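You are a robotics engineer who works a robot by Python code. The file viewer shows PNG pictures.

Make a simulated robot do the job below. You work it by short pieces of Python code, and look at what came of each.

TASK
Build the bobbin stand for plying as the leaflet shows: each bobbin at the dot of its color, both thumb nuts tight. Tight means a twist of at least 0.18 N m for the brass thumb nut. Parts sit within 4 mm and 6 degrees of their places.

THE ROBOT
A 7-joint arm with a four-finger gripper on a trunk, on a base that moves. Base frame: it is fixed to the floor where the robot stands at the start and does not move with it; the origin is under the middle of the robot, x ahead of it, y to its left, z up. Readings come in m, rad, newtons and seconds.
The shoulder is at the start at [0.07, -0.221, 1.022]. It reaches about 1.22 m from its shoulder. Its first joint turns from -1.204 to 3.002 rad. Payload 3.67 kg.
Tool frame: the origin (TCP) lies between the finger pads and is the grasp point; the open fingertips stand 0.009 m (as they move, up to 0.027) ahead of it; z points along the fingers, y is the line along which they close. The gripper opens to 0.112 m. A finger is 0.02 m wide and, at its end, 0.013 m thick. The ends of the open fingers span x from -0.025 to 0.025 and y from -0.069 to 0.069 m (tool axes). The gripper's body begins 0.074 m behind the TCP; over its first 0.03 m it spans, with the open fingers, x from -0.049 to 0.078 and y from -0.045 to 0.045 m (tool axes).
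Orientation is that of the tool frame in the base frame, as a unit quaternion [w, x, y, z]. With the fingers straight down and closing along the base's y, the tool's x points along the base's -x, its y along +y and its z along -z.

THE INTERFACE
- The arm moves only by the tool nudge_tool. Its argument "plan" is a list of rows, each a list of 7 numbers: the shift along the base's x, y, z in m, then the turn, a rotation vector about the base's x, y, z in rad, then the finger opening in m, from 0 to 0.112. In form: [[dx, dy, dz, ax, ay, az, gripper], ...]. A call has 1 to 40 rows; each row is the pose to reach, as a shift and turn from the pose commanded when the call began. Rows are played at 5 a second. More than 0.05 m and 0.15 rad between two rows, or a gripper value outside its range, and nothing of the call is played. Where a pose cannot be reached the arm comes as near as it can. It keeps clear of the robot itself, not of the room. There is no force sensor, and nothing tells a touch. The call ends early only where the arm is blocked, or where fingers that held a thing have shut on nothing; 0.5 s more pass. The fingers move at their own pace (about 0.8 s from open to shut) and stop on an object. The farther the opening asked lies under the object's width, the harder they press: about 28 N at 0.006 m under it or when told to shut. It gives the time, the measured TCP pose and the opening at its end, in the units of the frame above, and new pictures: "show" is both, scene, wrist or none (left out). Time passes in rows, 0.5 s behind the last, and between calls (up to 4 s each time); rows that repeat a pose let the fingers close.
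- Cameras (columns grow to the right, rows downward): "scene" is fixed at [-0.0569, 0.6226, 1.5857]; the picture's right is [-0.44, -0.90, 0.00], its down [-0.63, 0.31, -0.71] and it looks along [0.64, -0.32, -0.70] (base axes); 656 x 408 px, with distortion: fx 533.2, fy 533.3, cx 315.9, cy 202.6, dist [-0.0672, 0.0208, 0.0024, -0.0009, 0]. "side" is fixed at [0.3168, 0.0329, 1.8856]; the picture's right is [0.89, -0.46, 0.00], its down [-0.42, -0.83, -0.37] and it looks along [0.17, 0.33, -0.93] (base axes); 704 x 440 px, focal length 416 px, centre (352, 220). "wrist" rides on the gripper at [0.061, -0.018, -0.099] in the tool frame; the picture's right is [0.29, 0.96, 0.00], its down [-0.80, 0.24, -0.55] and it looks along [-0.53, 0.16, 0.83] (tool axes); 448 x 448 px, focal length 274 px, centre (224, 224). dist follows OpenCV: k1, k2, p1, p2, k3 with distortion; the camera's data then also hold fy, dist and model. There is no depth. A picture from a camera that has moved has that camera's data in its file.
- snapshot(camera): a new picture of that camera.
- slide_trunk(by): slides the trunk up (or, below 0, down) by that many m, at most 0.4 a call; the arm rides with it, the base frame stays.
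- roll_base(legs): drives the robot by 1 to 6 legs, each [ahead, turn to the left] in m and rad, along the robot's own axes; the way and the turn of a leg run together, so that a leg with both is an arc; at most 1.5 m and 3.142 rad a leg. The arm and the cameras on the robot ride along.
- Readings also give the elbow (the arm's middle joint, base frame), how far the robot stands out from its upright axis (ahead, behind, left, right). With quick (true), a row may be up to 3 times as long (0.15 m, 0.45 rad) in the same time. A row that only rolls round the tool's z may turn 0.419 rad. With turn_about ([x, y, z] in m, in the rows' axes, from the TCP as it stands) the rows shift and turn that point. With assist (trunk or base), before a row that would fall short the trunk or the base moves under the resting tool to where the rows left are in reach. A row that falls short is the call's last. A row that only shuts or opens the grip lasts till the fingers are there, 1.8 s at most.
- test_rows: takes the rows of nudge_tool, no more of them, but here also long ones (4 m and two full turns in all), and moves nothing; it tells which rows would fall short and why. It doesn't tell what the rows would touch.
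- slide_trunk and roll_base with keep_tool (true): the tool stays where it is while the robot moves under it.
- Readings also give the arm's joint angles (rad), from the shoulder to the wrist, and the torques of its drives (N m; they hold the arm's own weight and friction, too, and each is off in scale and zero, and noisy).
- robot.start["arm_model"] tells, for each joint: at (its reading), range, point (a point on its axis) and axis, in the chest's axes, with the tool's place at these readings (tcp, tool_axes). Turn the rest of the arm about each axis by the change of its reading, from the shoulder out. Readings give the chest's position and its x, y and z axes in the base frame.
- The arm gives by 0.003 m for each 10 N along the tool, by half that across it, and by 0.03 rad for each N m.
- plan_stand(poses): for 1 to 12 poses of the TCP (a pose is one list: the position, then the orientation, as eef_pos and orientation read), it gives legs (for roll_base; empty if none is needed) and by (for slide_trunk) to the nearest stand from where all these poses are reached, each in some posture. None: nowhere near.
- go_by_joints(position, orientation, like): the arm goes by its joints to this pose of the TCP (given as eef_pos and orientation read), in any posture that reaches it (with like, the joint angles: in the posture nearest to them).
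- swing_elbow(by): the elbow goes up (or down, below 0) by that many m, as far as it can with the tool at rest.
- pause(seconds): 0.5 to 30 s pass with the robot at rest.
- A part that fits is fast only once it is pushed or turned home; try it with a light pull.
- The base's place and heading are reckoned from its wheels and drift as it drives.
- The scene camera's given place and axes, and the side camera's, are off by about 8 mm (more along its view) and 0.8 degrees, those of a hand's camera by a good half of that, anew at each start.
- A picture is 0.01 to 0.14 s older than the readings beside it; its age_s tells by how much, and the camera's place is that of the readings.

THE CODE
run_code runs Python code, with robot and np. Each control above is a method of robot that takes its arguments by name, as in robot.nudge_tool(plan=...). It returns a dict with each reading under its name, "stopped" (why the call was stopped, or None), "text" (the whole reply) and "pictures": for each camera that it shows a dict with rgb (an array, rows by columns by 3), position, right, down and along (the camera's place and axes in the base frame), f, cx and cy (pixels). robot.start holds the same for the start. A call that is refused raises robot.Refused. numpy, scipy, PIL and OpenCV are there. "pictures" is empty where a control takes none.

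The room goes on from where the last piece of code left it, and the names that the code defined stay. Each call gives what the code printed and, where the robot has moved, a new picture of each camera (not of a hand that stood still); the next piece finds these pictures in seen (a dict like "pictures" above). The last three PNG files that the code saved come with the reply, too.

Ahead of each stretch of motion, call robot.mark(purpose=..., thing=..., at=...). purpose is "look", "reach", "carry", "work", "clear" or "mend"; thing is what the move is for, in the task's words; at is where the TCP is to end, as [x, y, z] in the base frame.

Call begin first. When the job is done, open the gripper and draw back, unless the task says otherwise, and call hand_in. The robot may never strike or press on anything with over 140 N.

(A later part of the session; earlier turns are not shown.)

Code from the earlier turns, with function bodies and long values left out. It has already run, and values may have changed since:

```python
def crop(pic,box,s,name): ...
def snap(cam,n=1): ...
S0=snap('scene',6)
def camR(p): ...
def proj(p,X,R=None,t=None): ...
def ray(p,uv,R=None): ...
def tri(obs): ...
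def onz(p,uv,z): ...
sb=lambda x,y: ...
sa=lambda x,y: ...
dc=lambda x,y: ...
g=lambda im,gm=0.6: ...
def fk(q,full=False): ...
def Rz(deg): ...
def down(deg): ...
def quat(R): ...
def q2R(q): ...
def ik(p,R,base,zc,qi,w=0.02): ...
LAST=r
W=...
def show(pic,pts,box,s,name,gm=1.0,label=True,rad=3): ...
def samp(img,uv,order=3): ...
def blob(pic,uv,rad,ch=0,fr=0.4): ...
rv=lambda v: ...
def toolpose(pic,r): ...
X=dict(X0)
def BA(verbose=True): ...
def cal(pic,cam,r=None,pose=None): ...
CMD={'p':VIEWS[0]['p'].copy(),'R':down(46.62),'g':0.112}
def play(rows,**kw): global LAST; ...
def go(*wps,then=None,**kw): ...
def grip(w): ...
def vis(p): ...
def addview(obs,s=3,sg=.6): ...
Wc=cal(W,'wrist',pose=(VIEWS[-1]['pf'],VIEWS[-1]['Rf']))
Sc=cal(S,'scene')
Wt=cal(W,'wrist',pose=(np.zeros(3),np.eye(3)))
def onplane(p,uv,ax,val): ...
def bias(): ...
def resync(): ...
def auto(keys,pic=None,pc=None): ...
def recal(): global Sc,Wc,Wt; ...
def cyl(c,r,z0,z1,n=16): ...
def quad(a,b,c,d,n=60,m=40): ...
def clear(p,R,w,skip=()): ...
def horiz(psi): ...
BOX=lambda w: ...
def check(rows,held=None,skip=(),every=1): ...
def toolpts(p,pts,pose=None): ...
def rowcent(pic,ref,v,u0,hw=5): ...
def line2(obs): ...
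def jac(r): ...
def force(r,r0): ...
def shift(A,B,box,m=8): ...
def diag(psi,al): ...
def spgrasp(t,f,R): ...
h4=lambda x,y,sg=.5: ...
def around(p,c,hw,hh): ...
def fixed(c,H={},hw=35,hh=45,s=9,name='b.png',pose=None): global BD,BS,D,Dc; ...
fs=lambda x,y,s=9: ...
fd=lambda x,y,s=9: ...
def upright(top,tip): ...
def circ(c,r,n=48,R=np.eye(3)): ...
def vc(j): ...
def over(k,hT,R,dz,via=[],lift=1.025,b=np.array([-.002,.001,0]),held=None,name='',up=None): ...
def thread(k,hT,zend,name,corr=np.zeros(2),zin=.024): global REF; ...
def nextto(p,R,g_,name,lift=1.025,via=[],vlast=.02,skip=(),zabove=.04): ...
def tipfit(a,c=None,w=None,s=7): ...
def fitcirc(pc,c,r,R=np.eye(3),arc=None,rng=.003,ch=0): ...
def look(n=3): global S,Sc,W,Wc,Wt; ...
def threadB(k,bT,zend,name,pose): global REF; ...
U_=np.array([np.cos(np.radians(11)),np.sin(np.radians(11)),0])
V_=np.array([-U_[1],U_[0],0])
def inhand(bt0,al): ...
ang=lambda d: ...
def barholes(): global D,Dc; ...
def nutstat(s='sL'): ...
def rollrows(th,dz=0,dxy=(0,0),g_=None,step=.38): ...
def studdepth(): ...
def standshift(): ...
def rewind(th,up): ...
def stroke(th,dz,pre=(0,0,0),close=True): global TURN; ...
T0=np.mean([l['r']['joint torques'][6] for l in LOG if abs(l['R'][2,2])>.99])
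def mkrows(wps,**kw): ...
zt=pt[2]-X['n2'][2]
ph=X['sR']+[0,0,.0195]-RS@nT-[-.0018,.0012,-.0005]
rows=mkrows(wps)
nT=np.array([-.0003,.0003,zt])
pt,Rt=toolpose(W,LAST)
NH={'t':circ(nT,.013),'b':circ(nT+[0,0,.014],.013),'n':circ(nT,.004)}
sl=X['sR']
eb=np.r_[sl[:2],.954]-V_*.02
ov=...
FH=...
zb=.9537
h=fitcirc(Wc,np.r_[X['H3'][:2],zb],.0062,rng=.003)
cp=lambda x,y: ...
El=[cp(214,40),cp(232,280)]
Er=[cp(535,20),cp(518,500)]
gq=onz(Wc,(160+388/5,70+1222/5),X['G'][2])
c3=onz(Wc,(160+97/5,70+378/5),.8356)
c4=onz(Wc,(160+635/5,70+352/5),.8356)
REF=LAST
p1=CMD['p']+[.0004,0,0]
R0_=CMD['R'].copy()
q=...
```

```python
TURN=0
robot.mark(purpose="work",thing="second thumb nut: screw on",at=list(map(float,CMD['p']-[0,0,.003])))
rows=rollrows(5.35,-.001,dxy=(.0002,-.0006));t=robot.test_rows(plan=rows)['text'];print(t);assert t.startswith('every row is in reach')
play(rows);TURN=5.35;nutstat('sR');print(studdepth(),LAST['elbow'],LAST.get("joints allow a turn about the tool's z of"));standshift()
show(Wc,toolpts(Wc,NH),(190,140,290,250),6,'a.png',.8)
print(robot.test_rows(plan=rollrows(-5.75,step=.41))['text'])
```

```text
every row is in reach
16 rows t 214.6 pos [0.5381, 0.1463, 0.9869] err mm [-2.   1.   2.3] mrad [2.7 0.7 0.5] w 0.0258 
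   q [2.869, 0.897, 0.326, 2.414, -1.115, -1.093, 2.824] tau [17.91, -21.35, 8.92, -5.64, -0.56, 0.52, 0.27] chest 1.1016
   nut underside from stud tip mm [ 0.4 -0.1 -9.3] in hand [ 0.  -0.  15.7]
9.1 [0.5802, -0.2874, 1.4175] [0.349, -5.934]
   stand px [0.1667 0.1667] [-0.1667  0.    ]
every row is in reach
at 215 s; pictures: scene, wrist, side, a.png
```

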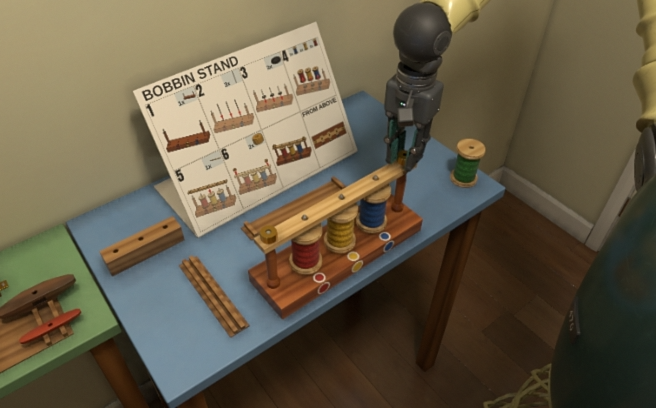

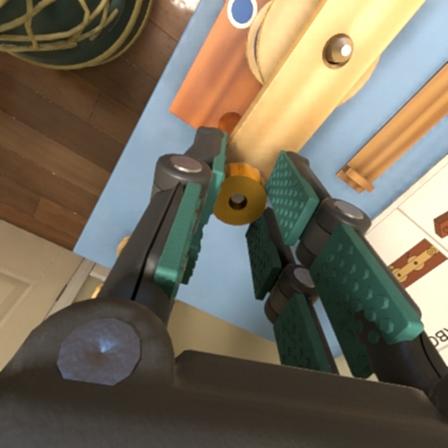

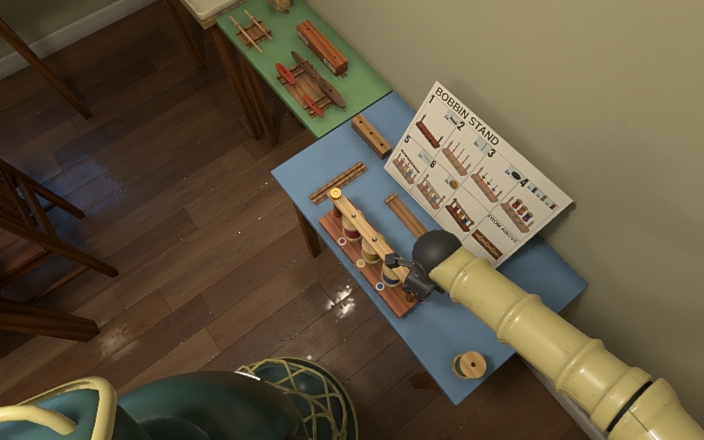

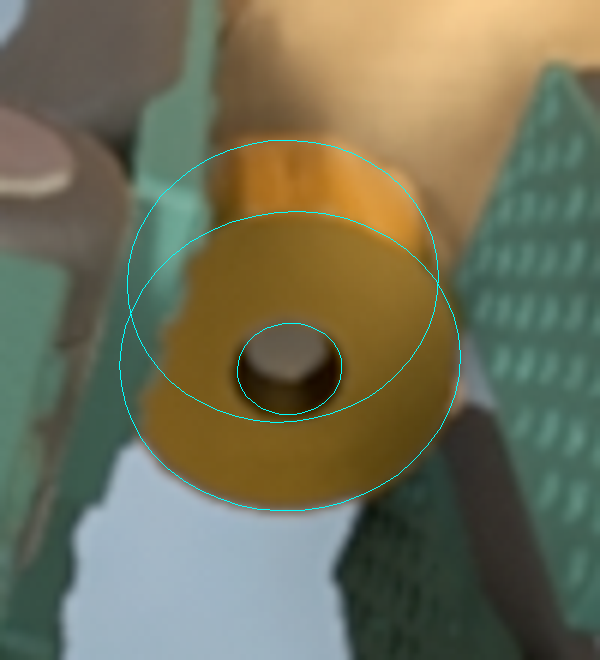

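```python
for i in range(3):
    n,pt,Rt=rewind(5.6,.0026 if i==0 else 0)
    assert np.abs(n[:2]).max()<.0028 and pt[2]>.9815
    stroke(5.6,-.0011)
    if LAST['joint torques'][6]-T0>.2: break
```

```text
17 rows t 218.7 pos [0.5388, 0.1453, 0.9871] err mm [-1.3  0.  -0.1] mrad [-0.   0.  -0.1] w 0.0395 
   q [2.463, 1.204, 0.86, 2.414, -1.272, -1.456, -2.627] tau [20.81, -20.49, 12.64, -3.65, 0.06, 0.02, 0.43] chest 1.1019
   nut in hand [ 0.2 -0.7 15.7] TCP-stud [ 0.7 -0.8 20.2]
17 rows t 223.0 pos [0.5387, 0.1464, 0.9854] err mm [-1.4  1.1 -0.7] mrad [-1.  -1.7 -5. ] w 0.0257 
   q [2.861, 0.908, 0.337, 2.414, -1.126, -1.107, 2.84] tau [19.67, -21.46, 10.56, -5.38, -0.02, 0.96, 0.42] chest 1.1011
   nut underside from stud tip mm [  1.   -0.8 -10.2] in hand [ 0.2  0.1 15.7]
   turned 10.95 depth 9.5 [0.349, -5.934]
   stand px [0.1667 0.    ] [-0.1667 -0.1667]
16 rows t 226.9 pos [0.5406, 0.1455, 0.9856] err mm [ 0.5  0.2 -0.5] mrad [ 1.8  4.1 -0.1] w 0.0401 
   q [2.459, 1.204, 0.859, 2.414, -1.276, -1.45, -2.628] tau [20.72, -20.39, 11.37, -3.76, -0.03, -0.05, 0.29] chest 1.1034
   nut in hand [-1.  -0.3 15.7] TCP-stud [ 1.8 -0.5 18.9]
17 rows t 230.9 pos [0.5392, 0.1464, 0.9857] err mm [-0.9  1.1  0.7] mrad [ 0.3  4.5 -5. ] w 0.0264 
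   q [2.85, 0.92, 0.347, 2.414, -1.131, -1.114, 2.845] tau [19.28, -21.4, 9.82, -5.5, -0.46, -0.24, 0.23] chest 1.1029
   nut underside from stud tip mm [  0.5  -0.6 -11.8] in hand [-0.6  0.1 15.7]
   turned 16.55 depth 12.5 [0.349, -5.934]
   stand px [0.1667 0.1667] [-0.1667 -0.1667]
16 rows t 234.9 pos [0.5392, 0.1467, 0.9854] err mm [-0.9  1.4  0.4] mrad [-0.   0.  -0.1] w 0.0402 
   q [2.454, 1.201, 0.866, 2.414, -1.276, -1.454, -2.623] tau [20.61, -20.67, 12.23, -3.3, 0.09, 0.08, 0.27] chest 1.1021
   nut in hand [-0.9  0.4 15.7] TCP-stud [ 0.1  1.  18. ]
17 rows t 238.9 pos [0.5394, 0.1462, 0.9825] err mm [-0.7  0.9 -1.4] mrad [ 5.8  5.8 -5. ] w 0.0256 
   q [2.845, 0.934, 0.354, 2.416, -1.141, -1.121, 2.852] tau [20.7, -22.09, 11.49, -6.05, -0.23, -0.35, 0.13] chest 1.1024
   nut underside from stud tip mm [  1.2  -0.2 -13.6] in hand [-0.6  0.2 15.7]
   turned 22.15 depth 13.4 [0.349, -5.934]
   stand px [0.1667 0.    ] [-0.1667 -0.3333]
at 239 s; pictures: scene, wrist, side, a.png
```

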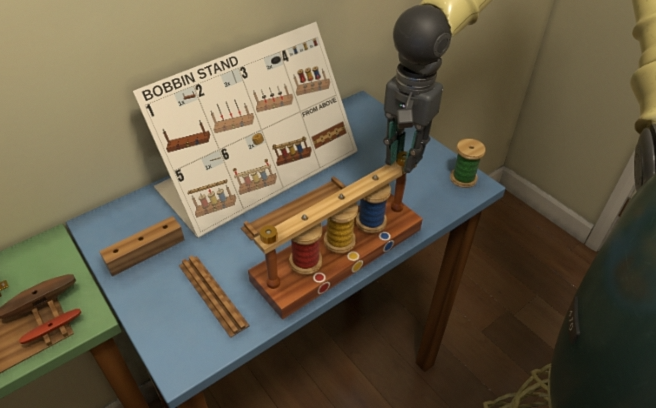

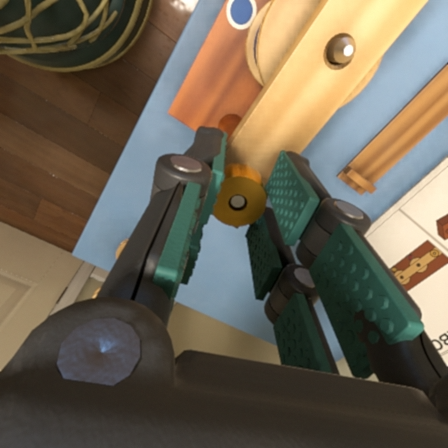

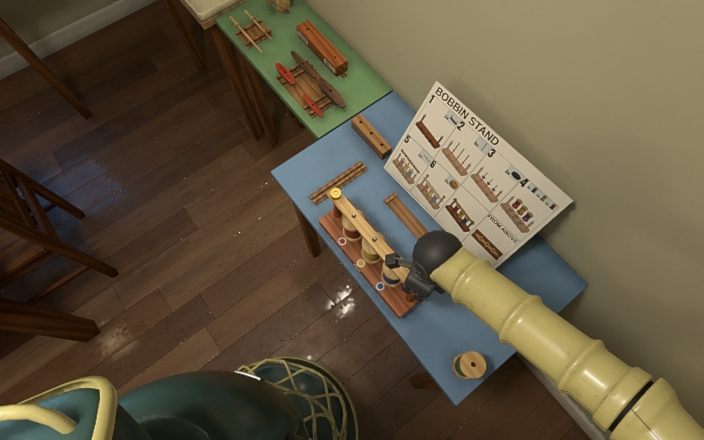

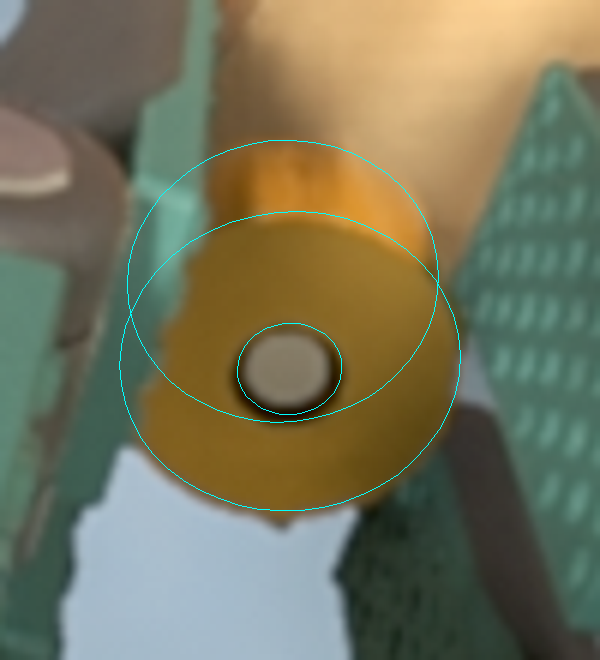

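```python
n,pt,Rt=rewind(5.6,0)
assert np.abs(n[:2]).max()<.0028 and pt[2]>.981
stroke(3.9,-.0004);used=3.9;TQ=[LAST['joint torques'][6]-T0]
while used<5.2 and not(len(TQ)>=2 and min(TQ[-2:])>.2):
    stroke(.45,0,close=False);used+=.45;TQ.append(LAST['joint torques'][6]-T0)
print(used,np.round(TQ,2))
```

```text
16 rows t 242.9 pos [0.5394, 0.1475, 0.9835] err mm [-0.7  2.2 -0.4] mrad [-0.   0.  -0.1] w 0.04 
   q [2.452, 1.204, 0.866, 2.416, -1.278, -1.454, -2.623] tau [21.84, -20.44, 12.76, -3.25, 0.12, -0.08, 0.6] chest 1.1023
   nut in hand [ 0.   1.  15.7] TCP-stud [ 1.   0.6 17. ]
13 rows t 246.3 pos [0.5379, 0.1458, 0.9832] err mm [-2.2  0.5 -0.3] mrad [-5.   2.6 10. ] w 0.026 
   q [2.7, 1.079, 0.559, 2.416, -1.218, -1.293, 1.211] tau [21.4, -23.39, 12.11, -5.57, -0.4, 0.11, 0.66] chest 1.1024
   nut underside from stud tip mm [  0.3   0.4 -13.5] in hand [-0.3  0.3 15.7]
   turned 26.05 depth 13.4 [2.094, -4.189]
   stand px [0.1667 0.1667] [0. 0.]
3 rows t 247.3 pos [0.5378, 0.1457, 0.9833] err mm [-2.3  0.4 -0.2] mrad [-7.8 -2.7 11.5] w 0.026 
   q [2.728, 1.052, 0.522, 2.417, -1.208, -1.265, 1.655] tau [20.45, -22.95, 12.3, -5.81, -0.03, 0.66, 0.73] chest 1.1026
   nut underside from stud tip mm [  0.8  -0.9 -13.7] in hand [-0.1  0.5 15.7]
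   turned 26.5 depth 13.4 [1.571, -4.712]
   stand px [0.1667 0.1667] [0. 0.]
4.35 [0.31 0.38]
at 247 s; pictures: scene, wrist, side, a.png
```

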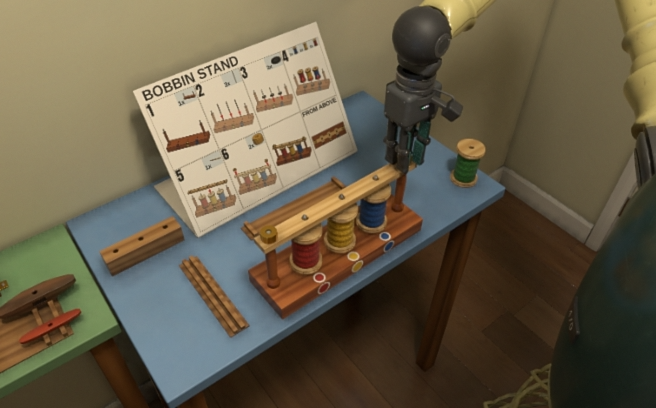

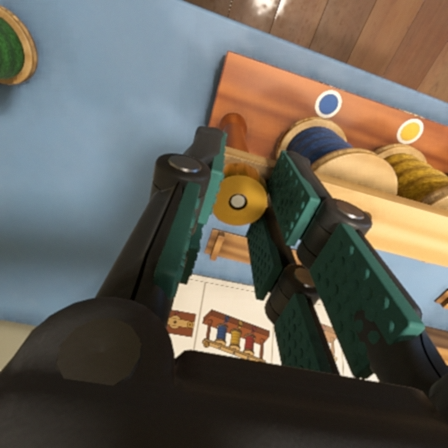

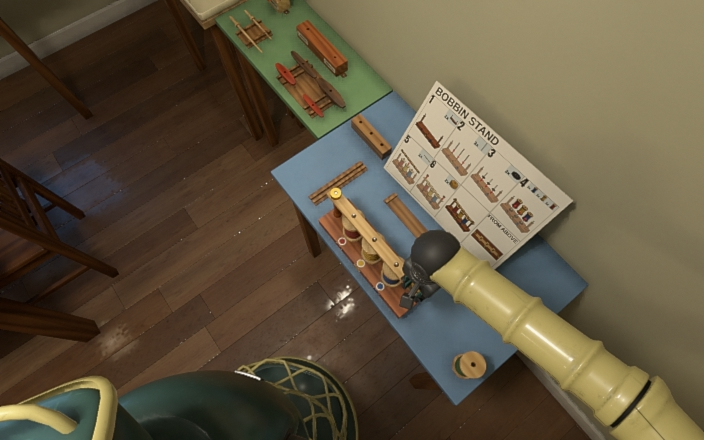

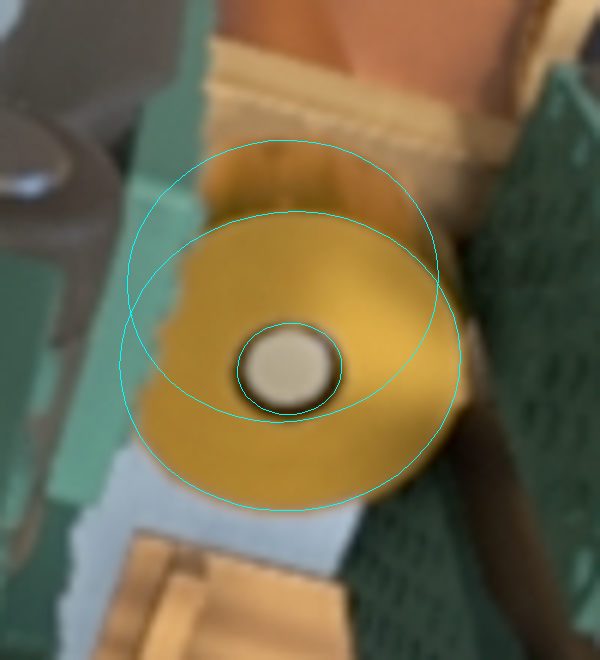

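```python
p0=CMD['p'].copy();pe=np.array([.60,.05,1.12])
robot.mark(purpose="clear",thing="bobbin stand",at=list(map(float,pe)))
grip(.05);print('free',LAST['joint torques'][6]-T0)
rows=mkrows([dict(p=p0+[0,0,.07],g=.07,v=.035,r=.035),dict(p=pe,g=.112,v=.04)]);t=robot.test_rows(plan=rows)['text'];assert t.startswith('every row is in reach'),t
play(rows);look(6);D=snap('side',6);Dc=cal(D,'side')
ov=lambda c:{**{k+'t':proj(c,circ(np.r_[X[k][:2],.9677],.013)) for k in('sL','sR')},**{k:proj(c,np.r_[X[k][:2],.9615]) for k in('H1','H2','H3')},**{k+'b':proj(c,circ(np.r_[X[k][:2],.8405],.029)[12:34]) for k in('H1','H2','H3')}}
show(Sc,ov(Sc),(230,130,500,330),4.5,'a.png',.9,label=False);show(Dc,{},(305,170,500,390),4,'b.png',.9)
print('green',shift(S0,S,(452,137,488,187)),'leaflet',shift(S0,S,(140,80,200,130)),'block',shift(S0,S,(100,258,125,278)),'rack',shift(S0,S,(226,328,250,338)))
```

```text
1 rows t 247.8 pos [0.5381, 0.1472, 0.9839] err mm [-2.   1.9  0.4] mrad [-3.8 -2.3  3.5] w 0.05 
   q [2.728, 1.051, 0.524, 2.414, -1.206, -1.265, 1.662] tau [20.06, -22.57, 11.19, -4.26, 0.08, 0.0, 0.29] chest 1.1017
free -0.05860000000000004
7 rows t 249.7 pos [0.5974, 0.0504, 1.1186] err mm [-2.6  0.4 -1.4] mrad [-2.3  3.8  1.5] w 0.1117 
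   q [2.724, 1.422, 0.941, 2.292, -1.108, -1.855, 1.524] tau [15.13, -29.6, 12.19, -4.07, 0.05, -0.24, 0.38] chest 1.1028
green (array([0., 0.]), 0.992) leaflet (array([0., 0.]), 1.0) block (array([0., 0.]), 0.999) rack (array([0.    , 0.1667]), 0.991)
at 250 s; pictures: scene, wrist, side, a.png, b.png
```

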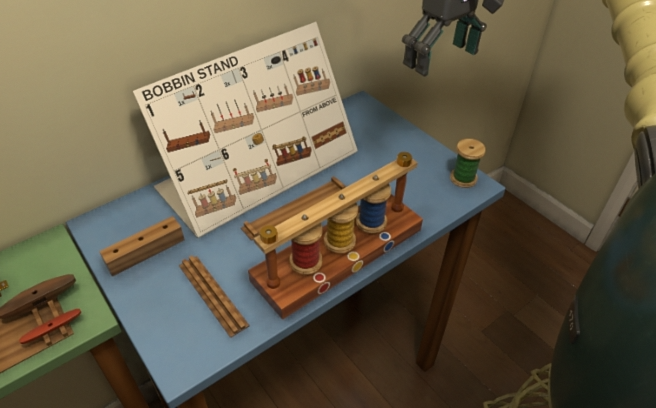

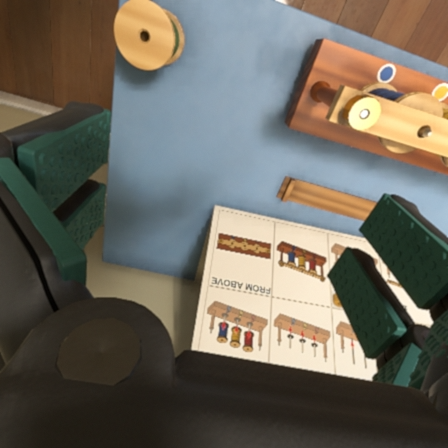

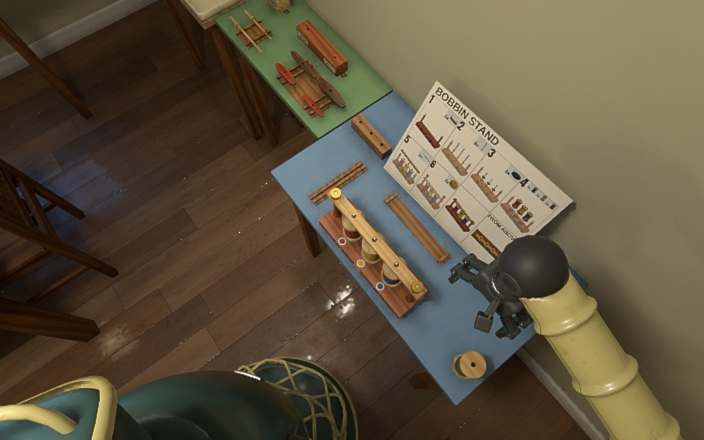

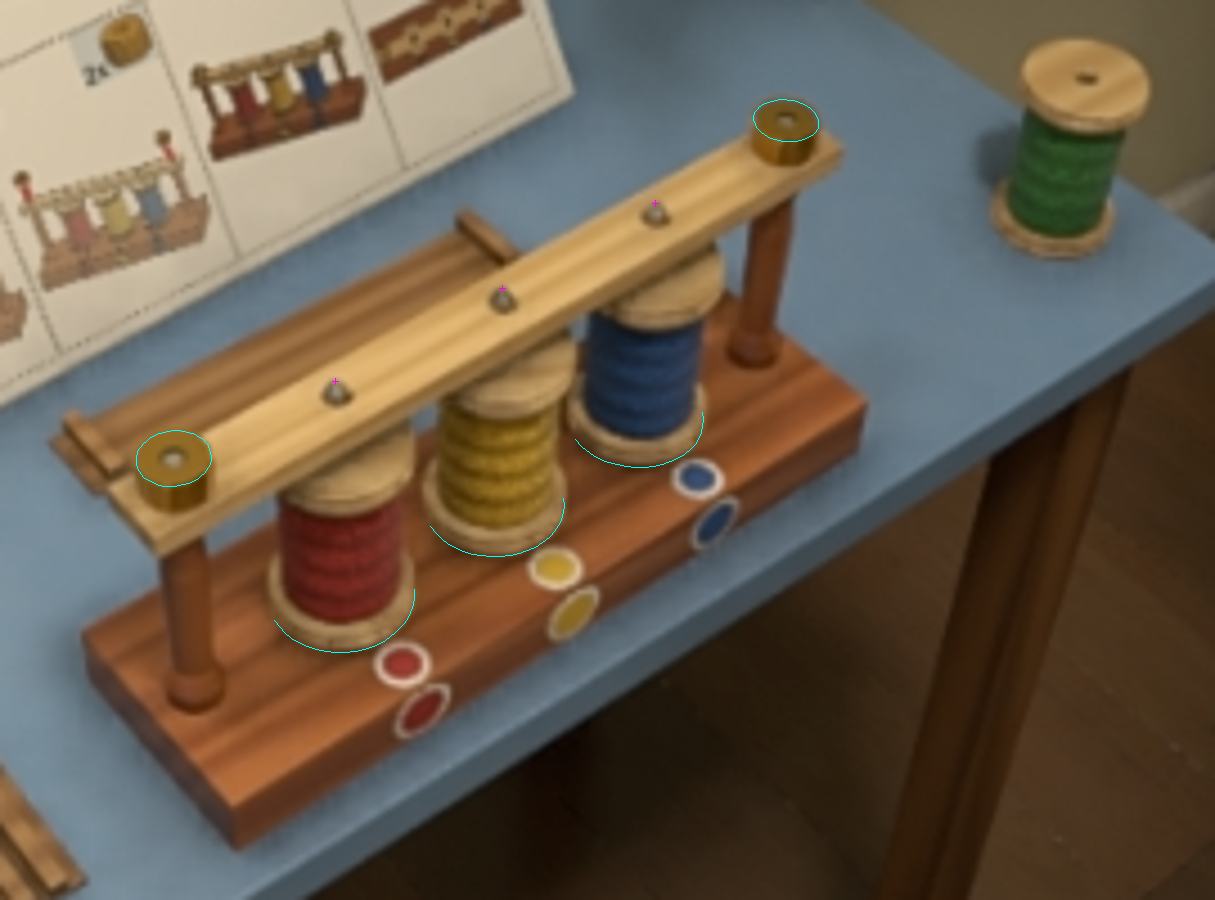

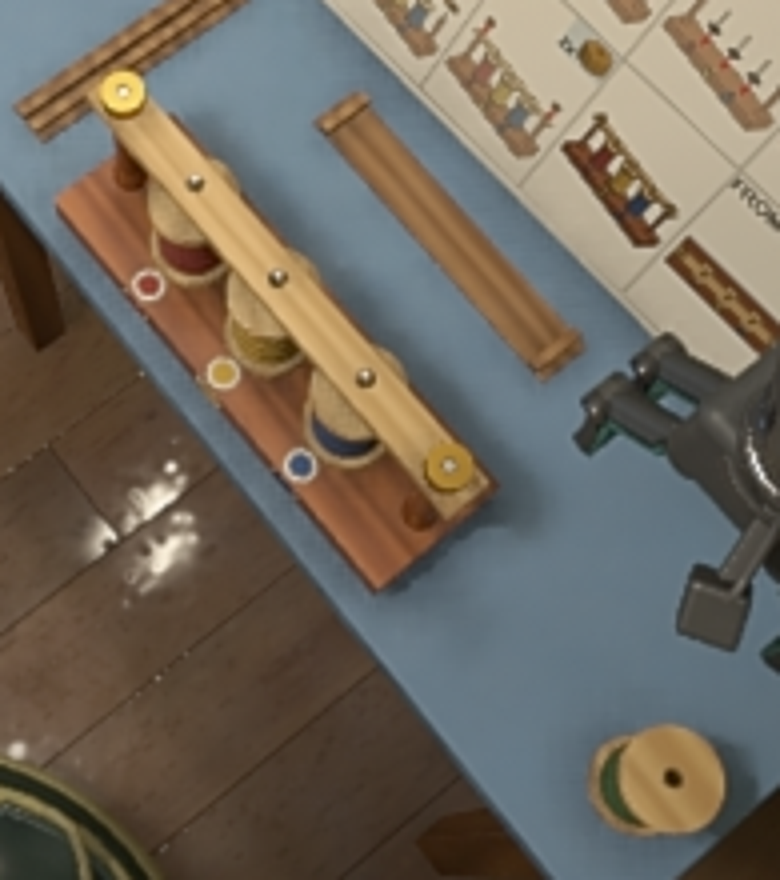

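Request:
hand_in()

```text
Handed in.
```

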